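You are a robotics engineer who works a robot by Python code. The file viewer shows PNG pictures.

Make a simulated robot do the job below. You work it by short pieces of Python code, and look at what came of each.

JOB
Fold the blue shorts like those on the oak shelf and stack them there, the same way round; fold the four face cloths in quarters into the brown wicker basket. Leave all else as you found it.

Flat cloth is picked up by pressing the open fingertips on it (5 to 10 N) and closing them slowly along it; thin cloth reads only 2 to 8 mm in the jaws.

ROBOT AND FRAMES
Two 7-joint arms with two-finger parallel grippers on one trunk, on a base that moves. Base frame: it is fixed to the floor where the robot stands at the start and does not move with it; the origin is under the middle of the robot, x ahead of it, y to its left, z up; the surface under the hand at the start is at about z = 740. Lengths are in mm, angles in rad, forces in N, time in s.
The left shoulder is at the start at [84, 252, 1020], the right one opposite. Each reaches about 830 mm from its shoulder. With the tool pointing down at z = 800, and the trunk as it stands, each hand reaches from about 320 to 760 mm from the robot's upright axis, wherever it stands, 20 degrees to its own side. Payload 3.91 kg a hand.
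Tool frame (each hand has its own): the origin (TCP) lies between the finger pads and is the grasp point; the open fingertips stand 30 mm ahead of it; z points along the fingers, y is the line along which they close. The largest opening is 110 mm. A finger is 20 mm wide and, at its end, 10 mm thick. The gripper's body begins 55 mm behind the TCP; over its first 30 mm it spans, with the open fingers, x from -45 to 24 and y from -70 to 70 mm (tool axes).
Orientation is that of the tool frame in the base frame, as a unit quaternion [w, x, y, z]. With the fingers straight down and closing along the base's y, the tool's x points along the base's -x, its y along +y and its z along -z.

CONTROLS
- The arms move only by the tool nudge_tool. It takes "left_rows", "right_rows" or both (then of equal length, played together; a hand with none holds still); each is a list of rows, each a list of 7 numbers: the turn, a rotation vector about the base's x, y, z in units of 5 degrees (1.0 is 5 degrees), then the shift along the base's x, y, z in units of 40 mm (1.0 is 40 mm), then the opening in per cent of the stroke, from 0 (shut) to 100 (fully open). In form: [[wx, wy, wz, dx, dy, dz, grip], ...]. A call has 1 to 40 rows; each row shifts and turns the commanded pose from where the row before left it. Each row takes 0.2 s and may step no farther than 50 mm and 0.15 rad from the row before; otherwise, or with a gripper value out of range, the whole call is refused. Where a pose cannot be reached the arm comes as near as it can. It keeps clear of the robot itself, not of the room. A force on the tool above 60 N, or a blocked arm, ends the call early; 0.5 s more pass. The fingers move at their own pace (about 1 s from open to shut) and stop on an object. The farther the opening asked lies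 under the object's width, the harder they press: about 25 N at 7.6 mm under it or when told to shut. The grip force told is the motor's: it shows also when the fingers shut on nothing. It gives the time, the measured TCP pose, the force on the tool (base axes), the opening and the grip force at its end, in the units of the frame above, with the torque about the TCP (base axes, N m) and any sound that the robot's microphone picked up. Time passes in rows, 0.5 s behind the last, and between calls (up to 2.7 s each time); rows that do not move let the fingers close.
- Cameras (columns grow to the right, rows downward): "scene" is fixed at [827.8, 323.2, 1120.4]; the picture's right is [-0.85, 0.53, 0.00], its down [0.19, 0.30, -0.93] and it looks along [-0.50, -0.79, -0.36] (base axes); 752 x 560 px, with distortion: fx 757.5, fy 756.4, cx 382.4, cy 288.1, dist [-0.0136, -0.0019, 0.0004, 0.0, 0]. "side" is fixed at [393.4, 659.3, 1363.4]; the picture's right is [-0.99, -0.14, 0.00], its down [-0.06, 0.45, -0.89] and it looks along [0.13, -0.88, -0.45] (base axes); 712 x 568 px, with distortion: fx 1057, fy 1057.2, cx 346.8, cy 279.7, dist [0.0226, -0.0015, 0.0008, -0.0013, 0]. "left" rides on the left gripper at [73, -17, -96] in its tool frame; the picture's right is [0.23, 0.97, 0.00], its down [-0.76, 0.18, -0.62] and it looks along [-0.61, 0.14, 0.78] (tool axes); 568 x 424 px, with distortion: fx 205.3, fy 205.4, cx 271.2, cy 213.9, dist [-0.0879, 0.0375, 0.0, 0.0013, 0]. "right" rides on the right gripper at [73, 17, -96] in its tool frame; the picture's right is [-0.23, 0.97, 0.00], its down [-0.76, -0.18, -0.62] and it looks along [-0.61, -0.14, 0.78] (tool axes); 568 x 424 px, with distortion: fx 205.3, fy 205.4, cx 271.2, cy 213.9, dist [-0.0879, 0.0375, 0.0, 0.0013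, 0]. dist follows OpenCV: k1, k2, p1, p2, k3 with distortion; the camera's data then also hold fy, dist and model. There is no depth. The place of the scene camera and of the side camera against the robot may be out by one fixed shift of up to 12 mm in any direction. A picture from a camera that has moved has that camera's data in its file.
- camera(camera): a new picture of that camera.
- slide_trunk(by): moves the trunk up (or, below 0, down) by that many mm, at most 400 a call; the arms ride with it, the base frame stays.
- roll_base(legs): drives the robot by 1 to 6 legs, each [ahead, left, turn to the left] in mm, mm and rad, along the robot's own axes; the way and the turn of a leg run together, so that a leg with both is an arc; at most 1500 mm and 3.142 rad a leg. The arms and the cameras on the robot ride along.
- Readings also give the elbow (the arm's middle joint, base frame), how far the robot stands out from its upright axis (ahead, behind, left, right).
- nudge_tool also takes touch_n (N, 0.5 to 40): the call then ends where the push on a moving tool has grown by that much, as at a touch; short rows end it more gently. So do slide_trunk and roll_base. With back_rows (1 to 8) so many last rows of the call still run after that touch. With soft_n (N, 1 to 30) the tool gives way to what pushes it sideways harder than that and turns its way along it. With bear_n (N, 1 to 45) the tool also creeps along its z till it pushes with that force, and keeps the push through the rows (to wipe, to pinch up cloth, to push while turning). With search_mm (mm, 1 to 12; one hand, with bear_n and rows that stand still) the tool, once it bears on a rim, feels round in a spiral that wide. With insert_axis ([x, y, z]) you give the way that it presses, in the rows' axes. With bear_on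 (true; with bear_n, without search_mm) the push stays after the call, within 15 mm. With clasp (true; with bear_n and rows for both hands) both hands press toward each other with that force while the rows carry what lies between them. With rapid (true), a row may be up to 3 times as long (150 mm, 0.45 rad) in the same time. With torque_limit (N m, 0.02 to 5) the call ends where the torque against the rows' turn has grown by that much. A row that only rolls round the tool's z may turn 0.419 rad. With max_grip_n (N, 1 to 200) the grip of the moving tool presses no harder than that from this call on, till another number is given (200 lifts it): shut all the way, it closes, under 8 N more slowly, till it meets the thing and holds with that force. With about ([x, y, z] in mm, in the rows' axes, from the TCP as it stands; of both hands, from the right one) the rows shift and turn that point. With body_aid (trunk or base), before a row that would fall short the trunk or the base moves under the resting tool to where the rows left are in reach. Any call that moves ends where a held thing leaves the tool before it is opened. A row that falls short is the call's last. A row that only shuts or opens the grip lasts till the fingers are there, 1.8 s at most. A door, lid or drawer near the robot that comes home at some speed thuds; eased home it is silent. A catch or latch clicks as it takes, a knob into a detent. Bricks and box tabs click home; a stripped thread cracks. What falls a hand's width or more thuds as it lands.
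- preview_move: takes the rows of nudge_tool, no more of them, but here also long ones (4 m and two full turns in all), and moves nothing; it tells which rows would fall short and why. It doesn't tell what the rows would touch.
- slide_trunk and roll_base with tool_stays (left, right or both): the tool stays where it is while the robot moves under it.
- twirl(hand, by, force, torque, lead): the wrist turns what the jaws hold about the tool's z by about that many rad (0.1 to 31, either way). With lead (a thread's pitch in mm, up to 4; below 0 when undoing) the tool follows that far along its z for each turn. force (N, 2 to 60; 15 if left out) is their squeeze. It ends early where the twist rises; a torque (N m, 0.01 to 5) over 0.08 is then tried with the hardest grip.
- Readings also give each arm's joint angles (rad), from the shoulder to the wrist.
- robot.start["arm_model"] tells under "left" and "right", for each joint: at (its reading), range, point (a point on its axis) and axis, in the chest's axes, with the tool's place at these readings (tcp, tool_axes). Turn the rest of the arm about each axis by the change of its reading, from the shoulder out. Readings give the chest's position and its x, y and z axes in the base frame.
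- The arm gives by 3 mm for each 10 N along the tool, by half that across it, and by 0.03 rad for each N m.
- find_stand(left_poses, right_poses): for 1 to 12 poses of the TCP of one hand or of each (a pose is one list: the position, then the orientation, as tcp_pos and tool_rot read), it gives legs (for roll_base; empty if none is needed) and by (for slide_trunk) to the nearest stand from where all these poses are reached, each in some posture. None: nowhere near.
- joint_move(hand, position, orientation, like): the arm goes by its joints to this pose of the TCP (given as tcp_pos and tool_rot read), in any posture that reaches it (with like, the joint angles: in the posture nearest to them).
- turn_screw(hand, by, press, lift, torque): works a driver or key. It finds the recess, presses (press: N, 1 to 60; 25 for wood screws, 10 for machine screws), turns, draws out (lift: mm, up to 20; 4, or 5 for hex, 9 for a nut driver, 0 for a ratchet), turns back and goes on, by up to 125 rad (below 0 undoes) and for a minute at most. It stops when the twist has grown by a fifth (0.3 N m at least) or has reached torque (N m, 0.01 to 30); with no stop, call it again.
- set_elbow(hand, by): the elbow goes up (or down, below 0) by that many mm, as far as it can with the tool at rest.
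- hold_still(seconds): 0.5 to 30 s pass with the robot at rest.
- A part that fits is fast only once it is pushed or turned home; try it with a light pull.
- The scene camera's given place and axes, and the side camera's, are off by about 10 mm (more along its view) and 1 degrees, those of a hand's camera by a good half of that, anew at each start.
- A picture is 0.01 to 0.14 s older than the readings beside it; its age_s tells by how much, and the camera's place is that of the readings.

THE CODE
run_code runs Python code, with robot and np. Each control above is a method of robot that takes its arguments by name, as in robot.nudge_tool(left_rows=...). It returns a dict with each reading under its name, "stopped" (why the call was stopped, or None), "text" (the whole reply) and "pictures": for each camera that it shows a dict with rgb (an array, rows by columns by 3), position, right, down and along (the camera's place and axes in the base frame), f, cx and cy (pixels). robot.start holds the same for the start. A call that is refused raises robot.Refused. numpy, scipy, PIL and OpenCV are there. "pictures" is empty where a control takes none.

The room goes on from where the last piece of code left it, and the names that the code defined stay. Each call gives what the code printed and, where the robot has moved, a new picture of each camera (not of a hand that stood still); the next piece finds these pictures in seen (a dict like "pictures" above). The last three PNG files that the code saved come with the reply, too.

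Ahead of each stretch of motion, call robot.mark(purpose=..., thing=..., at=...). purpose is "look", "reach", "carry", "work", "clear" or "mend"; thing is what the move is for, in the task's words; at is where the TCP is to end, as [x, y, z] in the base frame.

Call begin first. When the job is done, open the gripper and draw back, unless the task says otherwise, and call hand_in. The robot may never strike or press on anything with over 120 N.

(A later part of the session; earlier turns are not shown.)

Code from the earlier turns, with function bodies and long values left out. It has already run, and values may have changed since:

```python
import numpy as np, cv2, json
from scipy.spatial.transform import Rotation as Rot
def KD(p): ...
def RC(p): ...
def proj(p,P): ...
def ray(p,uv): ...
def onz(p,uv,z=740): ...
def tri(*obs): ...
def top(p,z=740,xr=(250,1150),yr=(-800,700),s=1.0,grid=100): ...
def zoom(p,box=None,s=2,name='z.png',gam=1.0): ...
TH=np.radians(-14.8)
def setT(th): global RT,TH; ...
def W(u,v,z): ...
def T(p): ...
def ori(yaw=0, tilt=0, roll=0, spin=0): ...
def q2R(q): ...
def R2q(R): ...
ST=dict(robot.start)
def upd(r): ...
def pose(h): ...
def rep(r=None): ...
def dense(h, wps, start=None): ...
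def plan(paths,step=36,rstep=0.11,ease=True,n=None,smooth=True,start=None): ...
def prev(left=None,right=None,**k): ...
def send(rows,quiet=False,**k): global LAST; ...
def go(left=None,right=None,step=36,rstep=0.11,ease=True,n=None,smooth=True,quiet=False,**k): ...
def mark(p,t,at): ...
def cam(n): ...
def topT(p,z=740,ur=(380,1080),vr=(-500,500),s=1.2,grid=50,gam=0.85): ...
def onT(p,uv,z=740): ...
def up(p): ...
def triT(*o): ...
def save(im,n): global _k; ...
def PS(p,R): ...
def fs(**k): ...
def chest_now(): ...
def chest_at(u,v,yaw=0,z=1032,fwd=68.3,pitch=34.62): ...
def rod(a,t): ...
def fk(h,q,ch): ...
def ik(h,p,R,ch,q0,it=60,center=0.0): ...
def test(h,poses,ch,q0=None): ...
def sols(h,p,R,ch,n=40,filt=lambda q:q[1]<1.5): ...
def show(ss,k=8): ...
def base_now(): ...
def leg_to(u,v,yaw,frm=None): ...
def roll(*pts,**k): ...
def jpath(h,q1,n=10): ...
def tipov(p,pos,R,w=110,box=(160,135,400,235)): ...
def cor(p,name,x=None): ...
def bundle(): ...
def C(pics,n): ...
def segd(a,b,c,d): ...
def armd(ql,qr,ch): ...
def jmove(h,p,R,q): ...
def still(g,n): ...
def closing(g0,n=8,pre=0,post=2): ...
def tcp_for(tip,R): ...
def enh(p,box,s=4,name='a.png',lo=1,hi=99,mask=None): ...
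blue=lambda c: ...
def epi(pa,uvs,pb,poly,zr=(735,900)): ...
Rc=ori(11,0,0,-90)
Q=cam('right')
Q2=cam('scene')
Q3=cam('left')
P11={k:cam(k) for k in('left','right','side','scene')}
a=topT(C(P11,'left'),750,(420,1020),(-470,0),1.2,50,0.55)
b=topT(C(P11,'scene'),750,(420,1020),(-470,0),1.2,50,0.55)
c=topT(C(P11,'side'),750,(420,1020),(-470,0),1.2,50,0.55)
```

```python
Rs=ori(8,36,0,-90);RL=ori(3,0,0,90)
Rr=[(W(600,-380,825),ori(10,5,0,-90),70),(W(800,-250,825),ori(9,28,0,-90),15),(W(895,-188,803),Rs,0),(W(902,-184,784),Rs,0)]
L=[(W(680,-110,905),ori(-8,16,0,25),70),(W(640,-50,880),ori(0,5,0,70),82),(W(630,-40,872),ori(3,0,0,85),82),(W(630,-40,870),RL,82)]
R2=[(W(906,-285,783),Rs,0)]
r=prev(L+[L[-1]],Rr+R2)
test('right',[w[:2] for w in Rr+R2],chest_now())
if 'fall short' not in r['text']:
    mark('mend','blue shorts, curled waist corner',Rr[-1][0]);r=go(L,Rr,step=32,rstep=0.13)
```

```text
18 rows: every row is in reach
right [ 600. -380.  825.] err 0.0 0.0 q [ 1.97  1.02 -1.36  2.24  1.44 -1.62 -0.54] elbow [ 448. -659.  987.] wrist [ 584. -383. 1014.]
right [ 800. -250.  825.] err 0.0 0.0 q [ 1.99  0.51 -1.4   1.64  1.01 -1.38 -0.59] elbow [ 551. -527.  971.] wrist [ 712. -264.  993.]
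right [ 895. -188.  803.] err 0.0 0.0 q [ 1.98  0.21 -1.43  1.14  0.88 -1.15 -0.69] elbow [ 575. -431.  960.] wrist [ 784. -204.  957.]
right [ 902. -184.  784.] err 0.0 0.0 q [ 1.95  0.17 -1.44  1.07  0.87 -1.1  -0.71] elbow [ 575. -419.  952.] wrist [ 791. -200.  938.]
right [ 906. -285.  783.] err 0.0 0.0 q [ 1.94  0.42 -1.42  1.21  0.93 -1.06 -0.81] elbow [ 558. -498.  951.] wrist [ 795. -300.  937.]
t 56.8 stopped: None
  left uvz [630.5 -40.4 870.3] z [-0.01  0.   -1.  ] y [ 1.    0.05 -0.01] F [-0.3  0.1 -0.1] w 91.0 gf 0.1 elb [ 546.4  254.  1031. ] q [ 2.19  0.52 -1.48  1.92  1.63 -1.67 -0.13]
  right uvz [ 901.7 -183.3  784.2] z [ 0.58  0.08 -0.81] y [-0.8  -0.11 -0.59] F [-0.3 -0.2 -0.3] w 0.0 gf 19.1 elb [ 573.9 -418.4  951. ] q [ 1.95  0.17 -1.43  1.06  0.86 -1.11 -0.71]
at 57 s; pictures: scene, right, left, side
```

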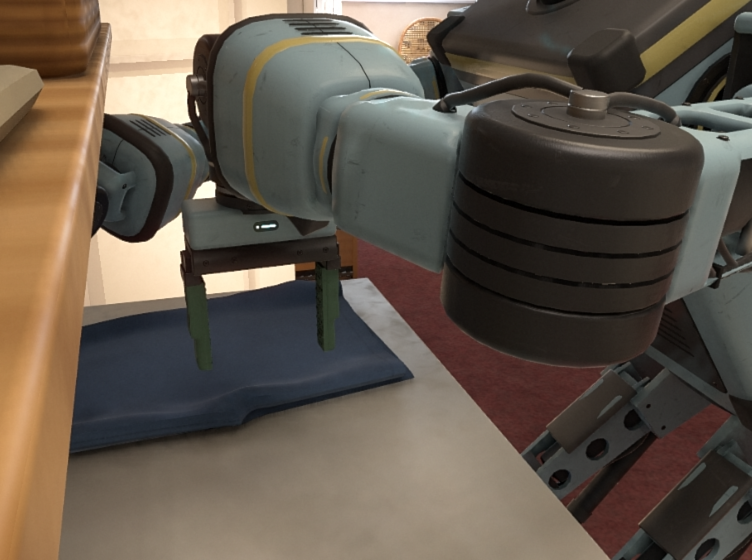

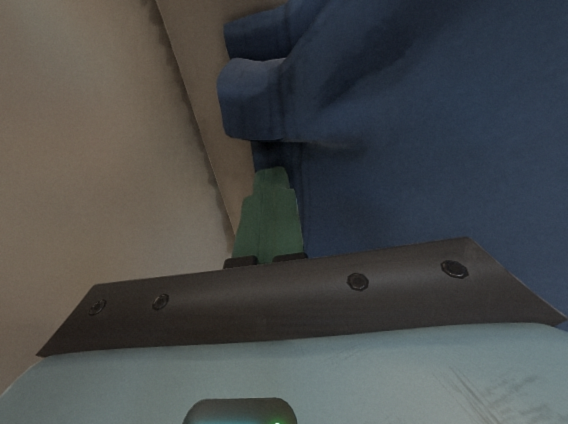

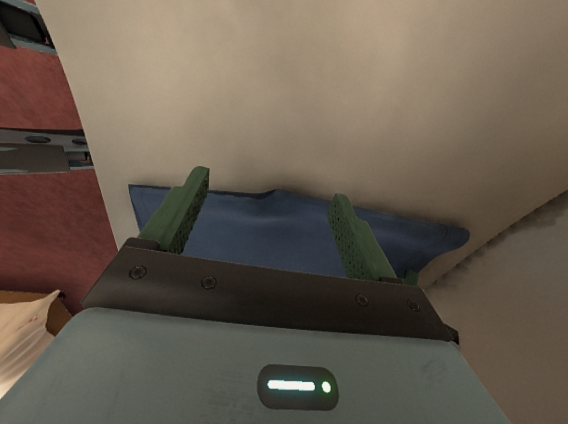

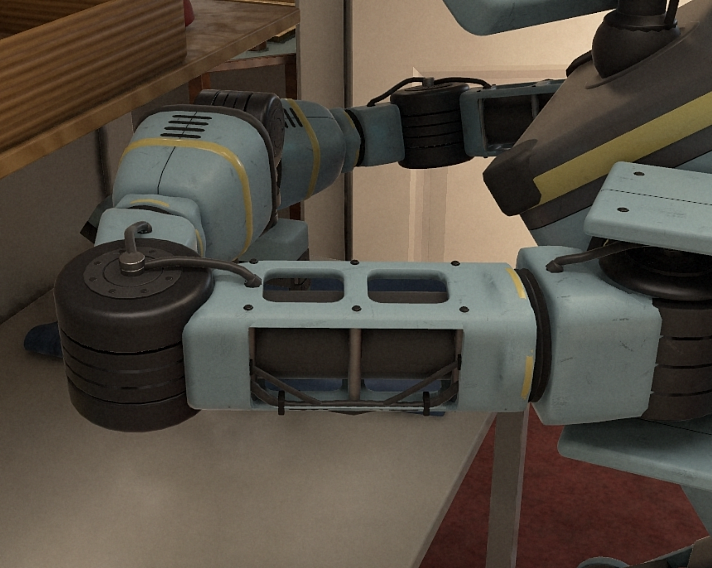

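```python
mark('mend','blue shorts, curled waist corner',R2[-1][0])
r=go(right=[(W(906,-270,782),Rs,0)],step=13)
```

```text
t 58.9 stopped: None
  left uvz [630.6 -40.3 870.4] z [-0.01  0.   -1.  ] y [ 1.    0.05 -0.01] F [-0.4  0.2 -0.2] w 91.0 gf 0.1 elb [ 546.3  253.9 1029.9] q [ 2.19  0.52 -1.48  1.92  1.63 -1.67 -0.13]
  right uvz [ 905.8 -270.1  781.4] z [ 0.58  0.08 -0.81] y [-0.8  -0.11 -0.59] F [-0.3  0.1  0.1] w 0.0 gf 20.5 elb [ 560.9 -486.9  949.9] q [ 1.93  0.38 -1.42  1.19  0.91 -1.07 -0.79]
at 59 s; pictures: scene, right, side
```

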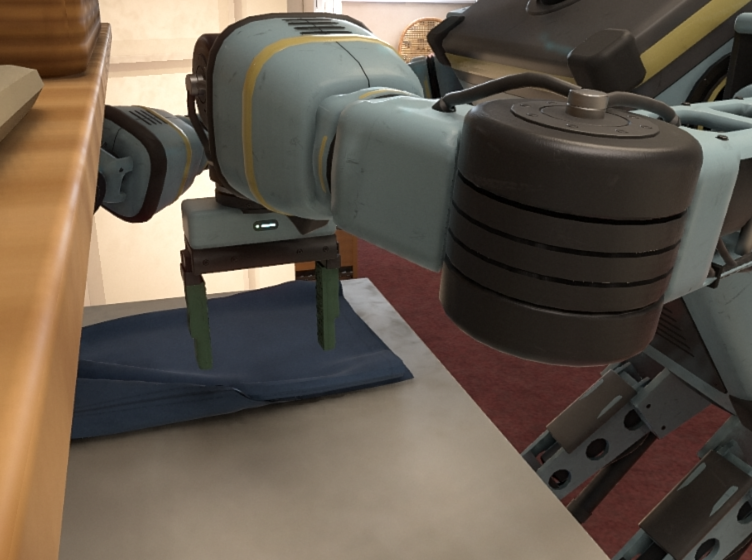

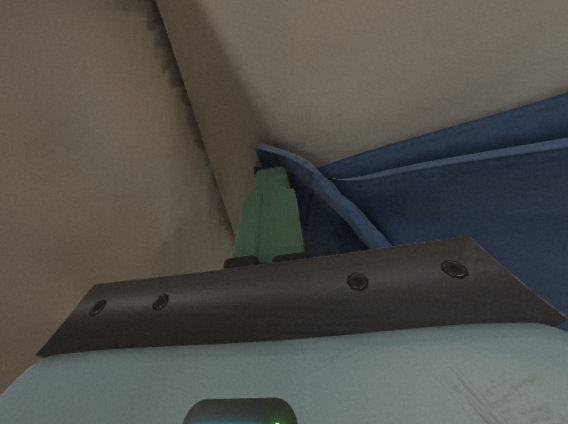

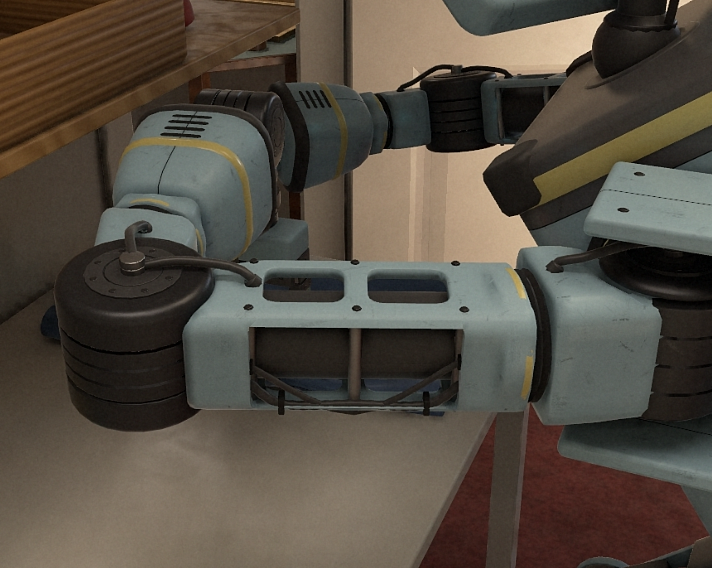

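```python
P12={k:cam(k) for k in('left','right','side','scene')}
enh(P12['right'],(220,80,568,260),4,'a.png',mask=blue)
a=enh(P12['scene'],(60,270,430,470),3.5,None,mask=blue);b=enh(P12['left'],(110,160,480,300),3.5,None,mask=blue);save(np.vstack([a,b]),'b.png')
print(onT(C(P12,'right'),[(318,168),(450,127),(568,92)],744),onT(C(P12,'right'),[(258,145),(300,155),(335,180),(450,155)],765))
```

```text
[[ 896.6 -277.7  744. ]
 [ 842.4 -309.8  744. ]
 [ 822.6 -320.   744. ]] [[ 922.8 -296.6  765. ]
 [ 896.3 -296.1  765. ]
 [ 877.6 -287.3  765. ]
 [ 840.4 -308.4  765. ]]
at 59 s; pictures: a_30.png, b_31.png
```

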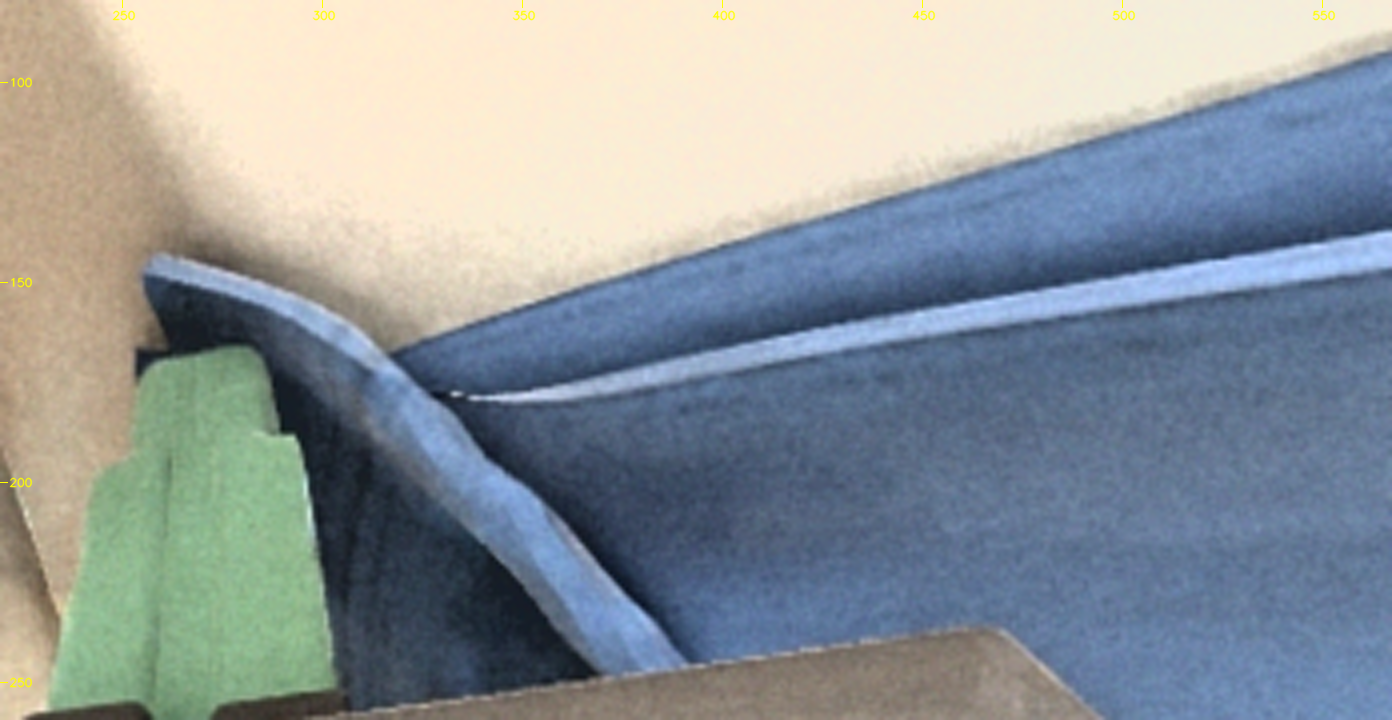

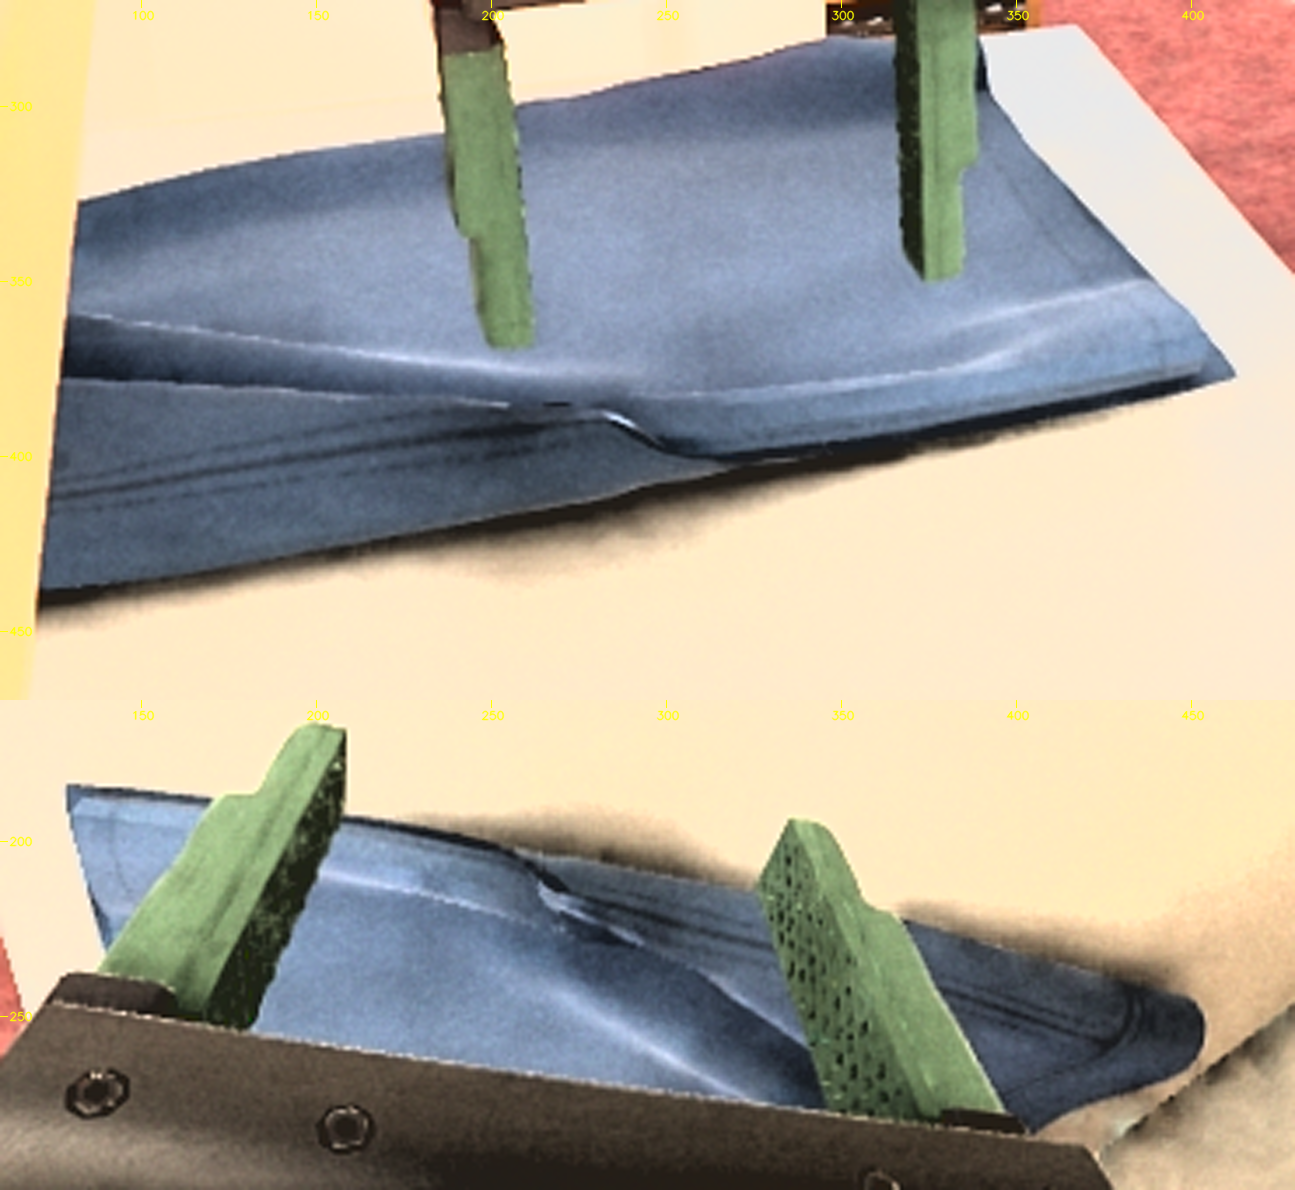

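```python
Rg=ori(5,36,0,0)
Rr=[(W(903,-255,797),Rs,0),(W(875,-250,835),ori(7,36,0,-50),30),(W(850,-255,845),Rg,70)]
r=prev(None,Rr)
if 'fall short' not in r['text']:
    mark('mend','blue shorts, upper waist corner',Rr[-1][0]);r=go(right=Rr,step=25,rstep=0.13)
    P13={k:cam(k) for k in('left','right','side','scene')}
    enh(P13['right'],(60,0,500,230),3,'a.png',mask=blue)
    save(topT(C(P13,'right'),750,(740,1020),(-400,0),2,50,0.55),'t.png')
```

```text
17 rows: every row is in reach
t 62.5 stopped: None
  left uvz [630.6 -40.3 870.4] z [-0.01  0.   -1.  ] y [ 1.    0.05 -0.01] F [-0.2  0.5  0.1] w 91.0 gf 0.2 elb [ 546.2  254.  1030.9] q [ 2.19  0.52 -1.48  1.92  1.63 -1.67 -0.13]
  right uvz [ 850.4 -255.1  846. ] z [ 0.58  0.05 -0.81] y [-0.09  1.   -0.  ] F [-0.1 -0.  -0.2] w 77.0 gf 0.2 elb [ 550.5 -494.7  920. ] q [ 1.8   0.4  -1.08  1.51  0.72 -1.46  0.84]
at 62 s; pictures: scene, right, side, a_32.png, t_33.png
```

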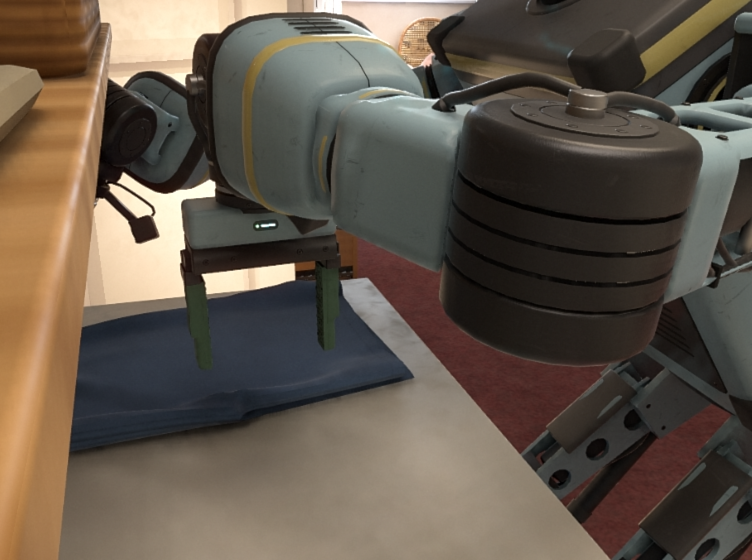

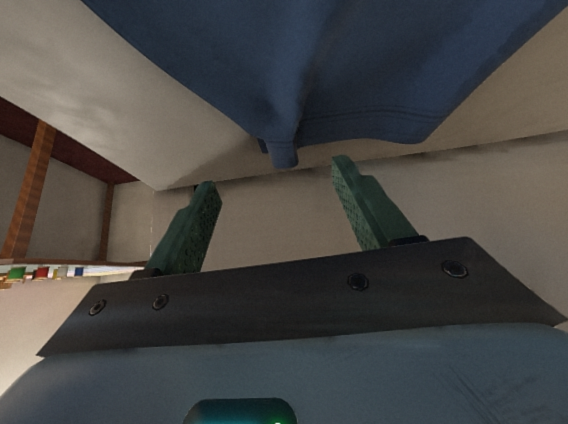

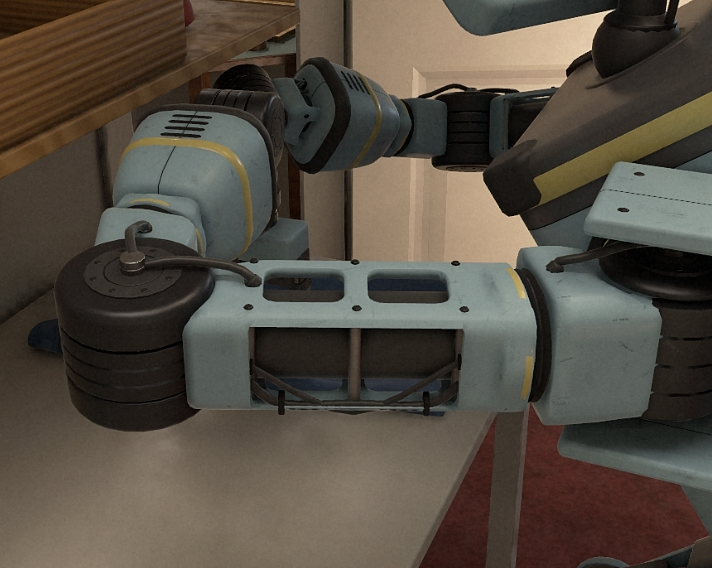

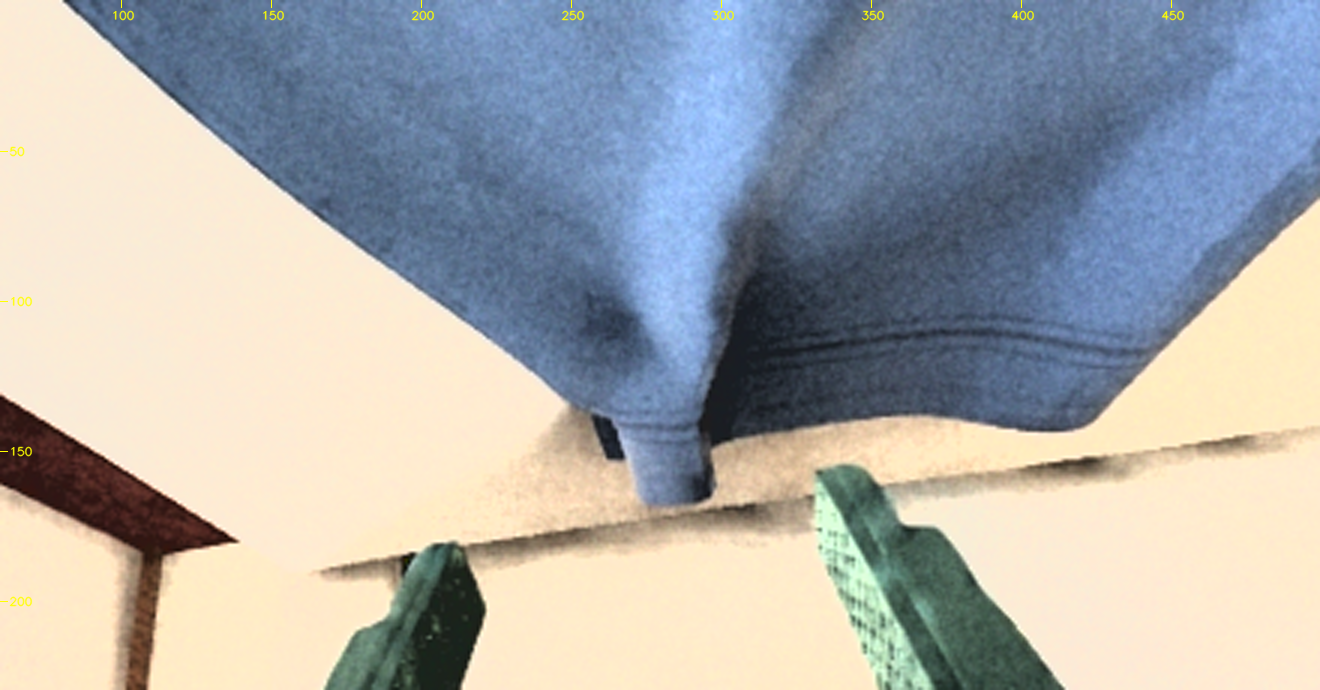

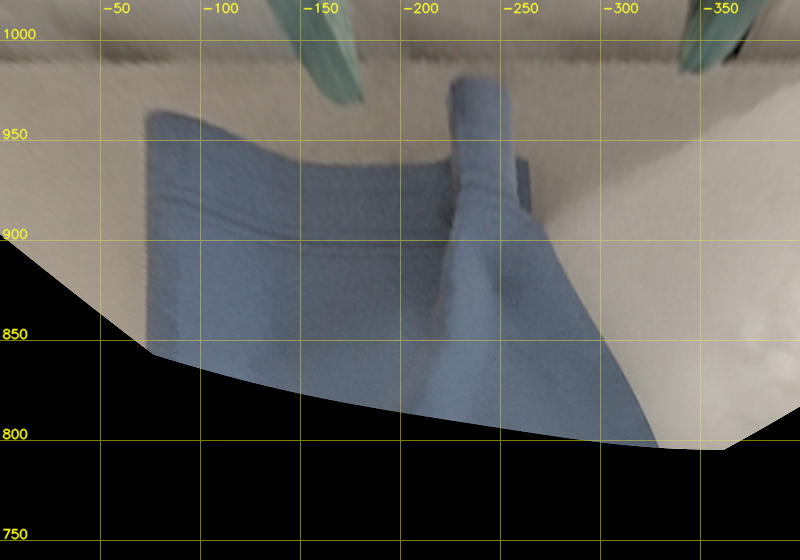

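```python
RL=ori(3,0,0,90);RRg=ori(3,0,0,-90)
L=[(W(660,-100,850),RL,82),(W(676,-133,815),RL,82),(W(676,-133,788),RL,82)]
Rr=[(W(715,-305,850),ori(3,8,0,-70),80),(W(686,-315,815),RRg,82),(W(686,-315,788),RRg,82)]
r=prev(L,Rr)
if 'fall short' not in r['text']:
    mark('reach','blue shorts, crosswise fold line',L[-1][0]);r=go(L,Rr,step=28,rstep=0.13)
    r=send({'left_rows':still(82,6),'right_rows':still(82,6)},bear_n=8)
```

```text
17 rows: every row is in reach
t 66.0 stopped: None
  left uvz [ 676.1 -133.   787.8] z [ 0.  0. -1.] y [1.   0.06 0.  ] F [-0.1  0.4 -0.3] w 91.0 gf 0.0 elb [573.7 157.6 989. ] q [ 2.08  0.22 -1.57  1.56  1.47 -1.55 -0.18]
  right uvz [ 685.4 -315.5  787.5] z [ 0. -0. -1.] y [-1.   -0.05 -0.  ] F [-0.3  0.  -0.1] w 89.0 gf 0.2 elb [ 518.2 -571.4  935.9] q [ 1.83  0.66 -1.25  1.8   1.33 -1.73 -0.53]
t 67.4 stopped: None
  left uvz [ 676.3 -132.9  777.6] z [ 0.   -0.01 -1.  ] y [1.   0.06 0.  ] F [-1.   1.3  8. ] w 89.7 gf 0.0 elb [572.8 158.7 982.1] q [ 2.06  0.22 -1.58  1.56  1.45 -1.53 -0.19]
  right uvz [ 685.9 -314.2  774.7] z [ 0.01 -0.   -1.  ] y [-1.   -0.05 -0.01] F [ 0.4 -0.7  8.1] w 89.0 gf 0.4 elb [ 516.8 -571.   930.2] q [ 1.81  0.65 -1.26  1.79  1.3  -1.71 -0.54]
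at 67 s; pictures: scene, right, left, side
```

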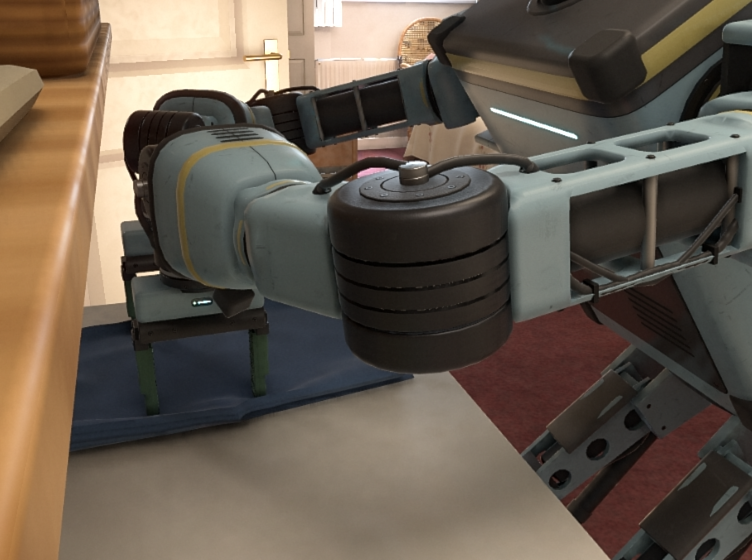

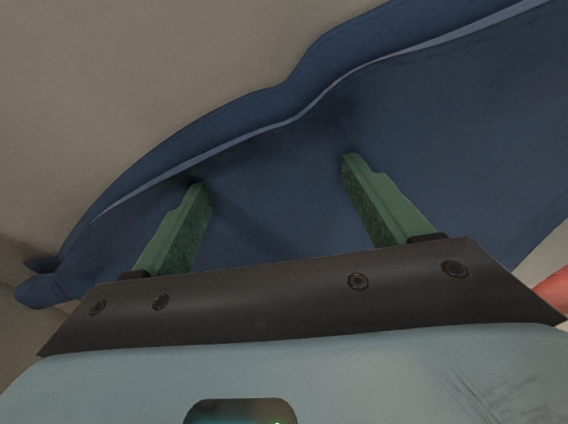

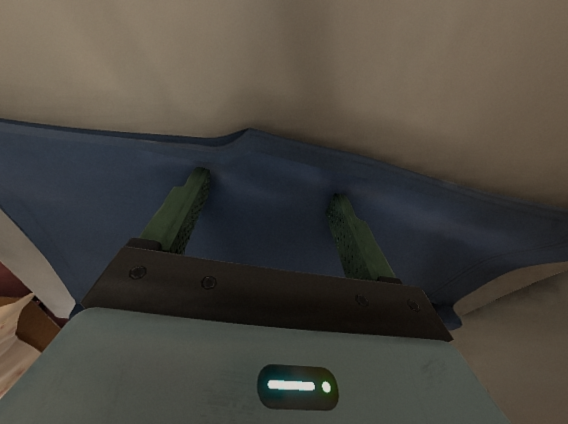

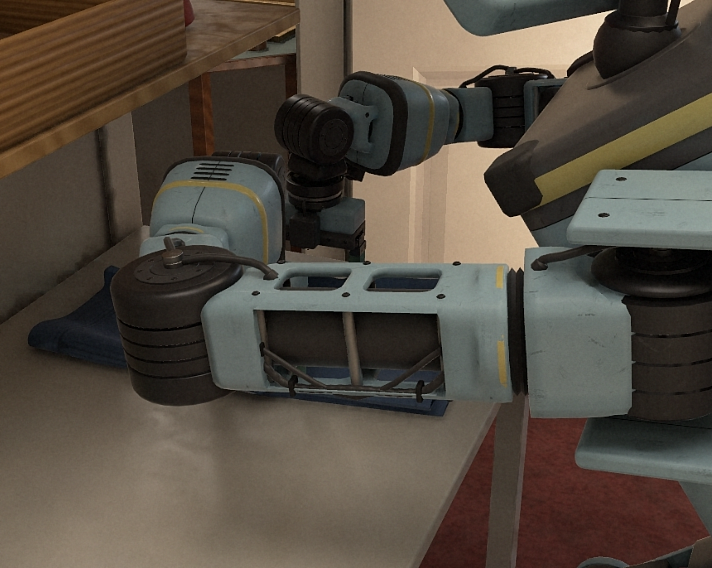

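```python
r=send({'left_rows':closing(82,11),'right_rows':closing(82,11)},bear_n=8)
Q={k:cam(k) for k in('left','right')}
a=enh(Q['left'],(120,80,440,280),3,None,mask=blue);b=enh(Q['right'],(120,60,440,260),3,None,mask=blue);save(np.hstack([a,b]),'b.png')
```

```text
t 77.3 stopped: None
  left uvz [ 676.1 -133.5  777.9] z [ 0.01 -0.01 -1.  ] y [1.   0.05 0.01] F [ 1.  -1.7  8.7] w 8.8 gf 11.9 elb [572.2 159.7 980.9] q [ 2.05  0.23 -1.58  1.56  1.44 -1.52 -0.19]
  right uvz [ 686.4 -314.   774.6] z [ 0.01 -0.   -1.  ] y [-1.   -0.05 -0.01] F [ 1.   1.2 10.2] w 13.8 gf 18.9 elb [ 516.5 -569.9  929. ] q [ 1.81  0.65 -1.26  1.79  1.3  -1.71 -0.54]
at 77 s; pictures: scene, right, left, side, b_34.png
```

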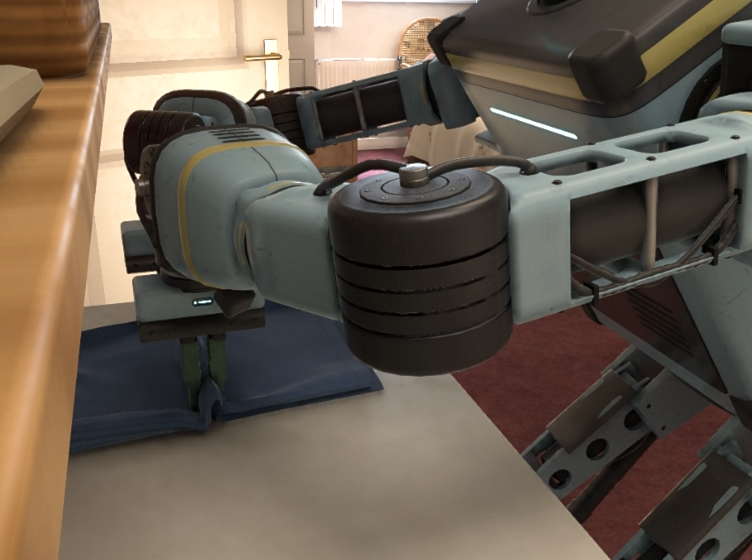

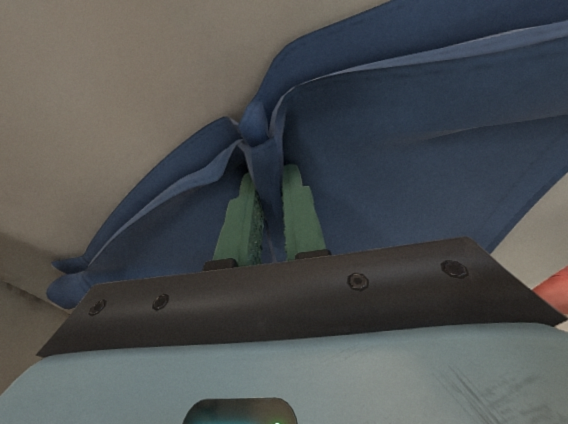

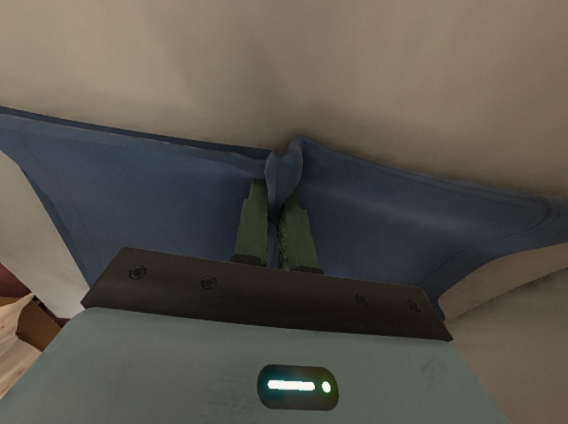

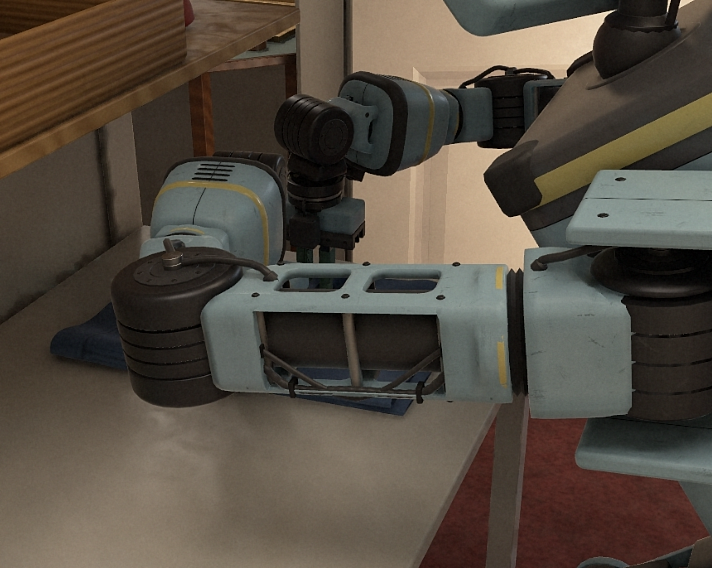

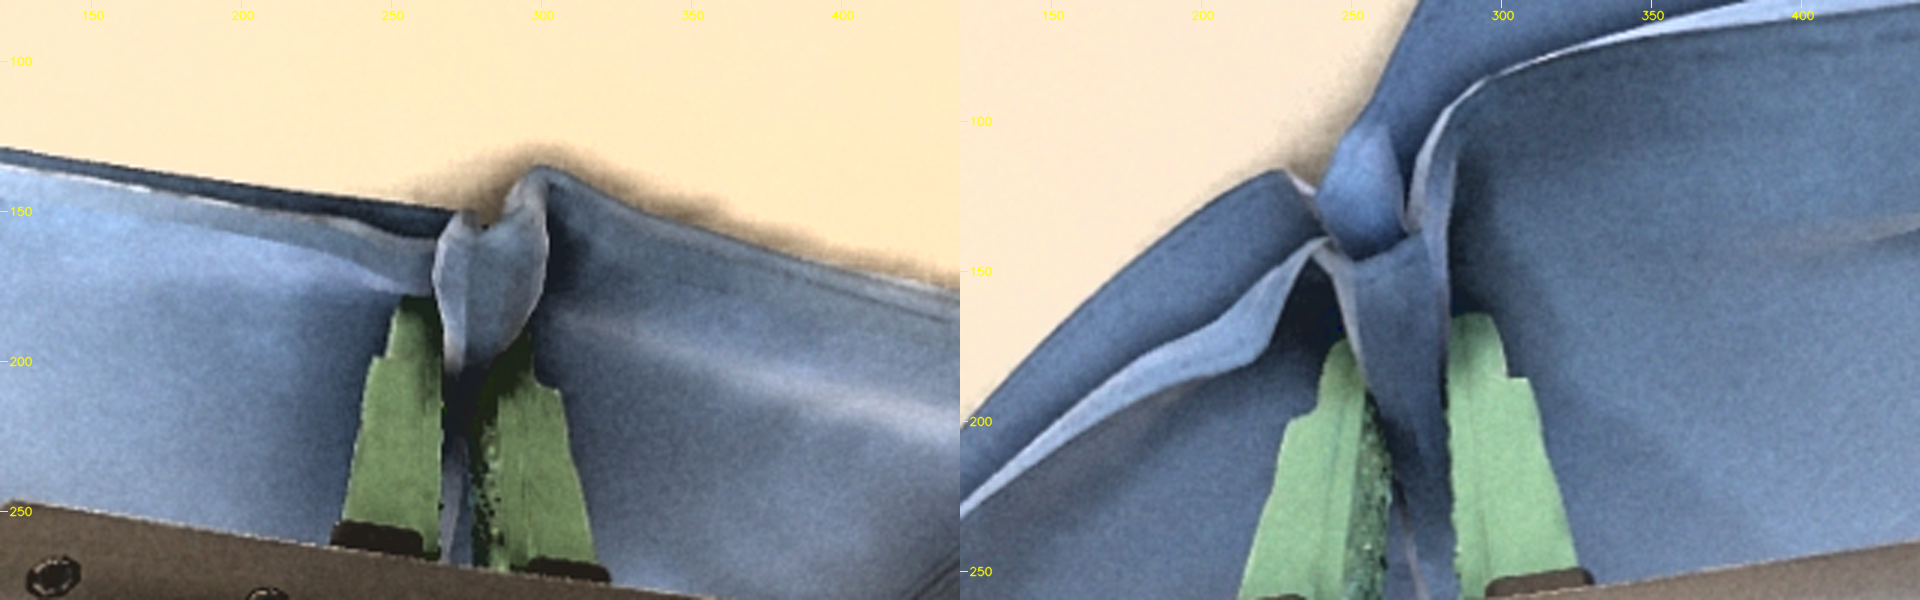

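```python
def both(u,v,z,t,yaw=0,d=181.0):
    c=W(u,v,z);e=Rot.from_euler('z',TH+np.radians(yaw)).apply([0,d/2,0])
    return (c+e,ori(yaw,t,0,90),0),(c-e,ori(yaw,t,0,-90),0)
ws=[both(668,-222,822,6,3),both(625,-195,920,17,2),both(612,-130,1045,30,0)]
L=[w[0] for w in ws];Rr=[w[1] for w in ws]
r=prev(L,Rr)
test('left',[w[:2] for w in L],chest_now());test('right',[w[:2] for w in Rr],chest_now())
if 'fall short' not in r['text']:
    mark('carry','blue shorts',L[-1][0]);r=go(L,Rr,step=22)
```

```text
10 rows: every row is in reach
left [ 663.3 -131.6  822. ] err 0.0 0.0 q [ 2.13  0.25 -1.55  1.7   1.43 -1.57 -0.08] elbow [ 573.  168. 1009.] wrist [ 643. -133. 1011.]
left [ 621.8 -104.6  920. ] err 0.0 0.0 q [ 2.31  0.35 -1.46  2.    1.46 -1.69  0.09] elbow [ 562.  200. 1069.] wrist [ 566. -106. 1102.]
left [ 612.   -39.5 1045. ] err 0.0 0.0 q [ 2.53  0.54 -1.3   2.13  1.54 -1.8  -0.01] elbow [ 522.  260. 1133.] wrist [ 517.  -40. 1210.]
right [ 672.7 -312.4  822. ] err 0.0 0.0 q [ 1.87  0.69 -1.22  1.94  1.3  -1.75 -0.45] elbow [ 514. -582.  948.] wrist [ 653. -313. 1011.]
right [ 628.2 -285.4  920. ] err 0.0 0.0 q [ 2.02  0.66 -1.13  2.18  1.36 -1.89 -0.19] elbow [ 528. -572.  992.] wrist [ 573. -287. 1102.]
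right [ 612.  -220.5 1045. ] err 0.0 0.0 q [ 2.4   0.44 -1.16  2.1   1.47 -1.94  0.02] elbow [ 551. -508. 1103.] wrist [ 517. -220. 1210.]
t 81.2 stopped: None
  left uvz [ 611.5  -38.6 1039.4] z [ 0.49  0.01 -0.87] y [0.87 0.01 0.49] F [-0.7 -4.1 -1.9] w 8.4 gf 11.0 elb [ 517.4  261.9 1140.9] q [ 2.57  0.55 -1.35  2.13  1.56 -1.76  0.  ]
  right uvz [ 611.5 -220.8 1040.4] z [ 0.5   0.   -0.87] y [-0.87  0.   -0.5 ] F [-0.2  2.5 -1.3] w 10.4 gf 23.5 elb [ 534.  -521.9 1138. ] q [ 2.54  0.49 -1.32  2.11  1.54 -1.79  0.04]
at 82 s; pictures: scene, right, left, side
```

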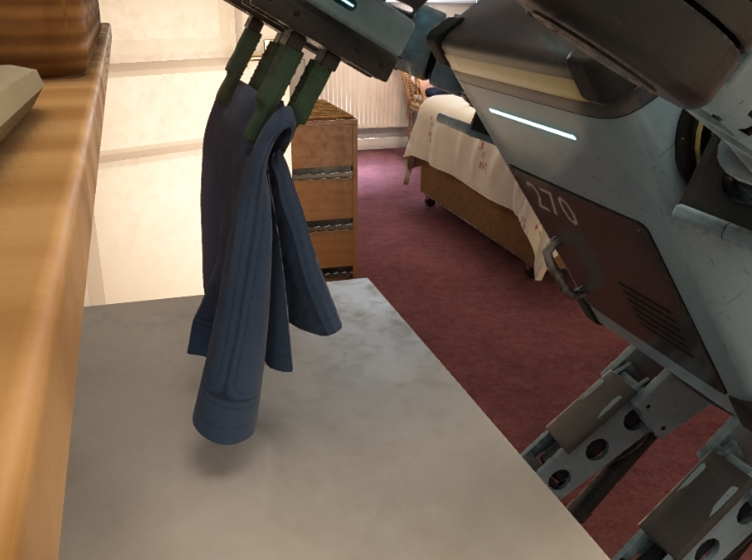

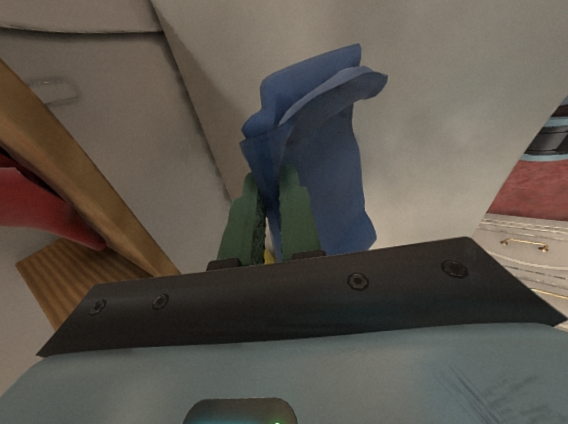

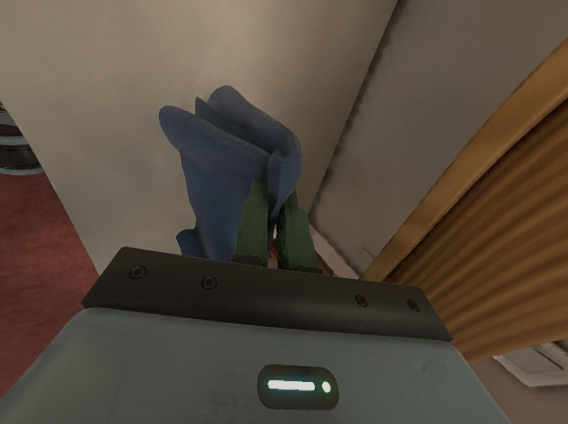

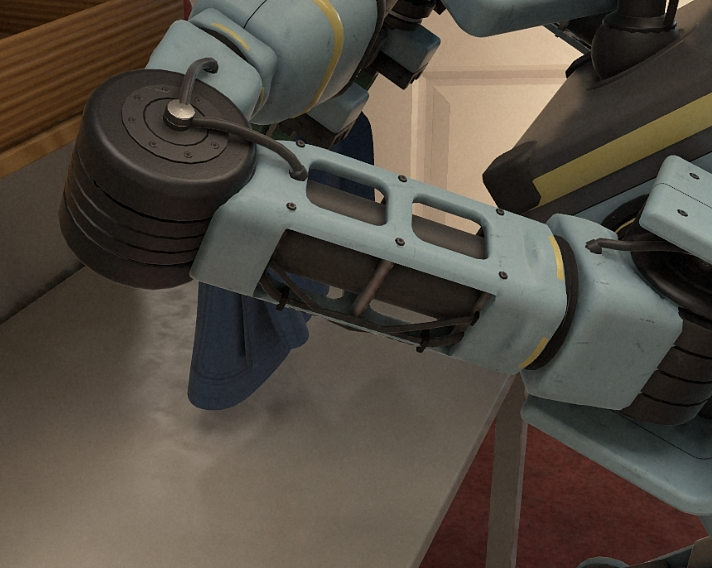

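```python
mark('carry','blue shorts',W(612,-39,1270))
r=upd(robot.slide_trunk(by=228));rep(r);print(ST['trunk travel left (down, up)'],T(ST['chest position']),ST['chest axes'],ST['stands out'],base_now())
```

```text
t 85.9 stopped: None
  left uvz [ 613.8  -38.4 1265.2] z [ 0.49  0.01 -0.87] y [0.87 0.01 0.49] F [-0.2 -3.1 -1.3] w 8.4 gf 11.4 elb [ 469.6  242.1 1316. ] q [ 1.88  0.48 -1.21  1.9   1.33 -1.85 -0.24]
  right uvz [ 613.1 -220.3 1266.2] z [ 0.49 -0.   -0.87] y [-0.87 -0.   -0.49] F [-0.1  1.3 -1.2] w 10.4 gf 23.9 elb [ 481.8 -504.7 1317. ] q [ 1.88  0.43 -1.21  1.89  1.32 -1.87 -0.21]
[-509.0, 5.0] [ 151.6 -141.8 1258.7] [[0.9588, -0.245, -0.144], [0.2475, 0.9689, -0.0002], [0.1396, -0.0355, 0.9896]] [480.0, 280.0, 450.0, 430.0] (np.float64(164.3), np.float64(-144.0), np.float64(0.3))
at 86 s; pictures: scene, right, left, side
```

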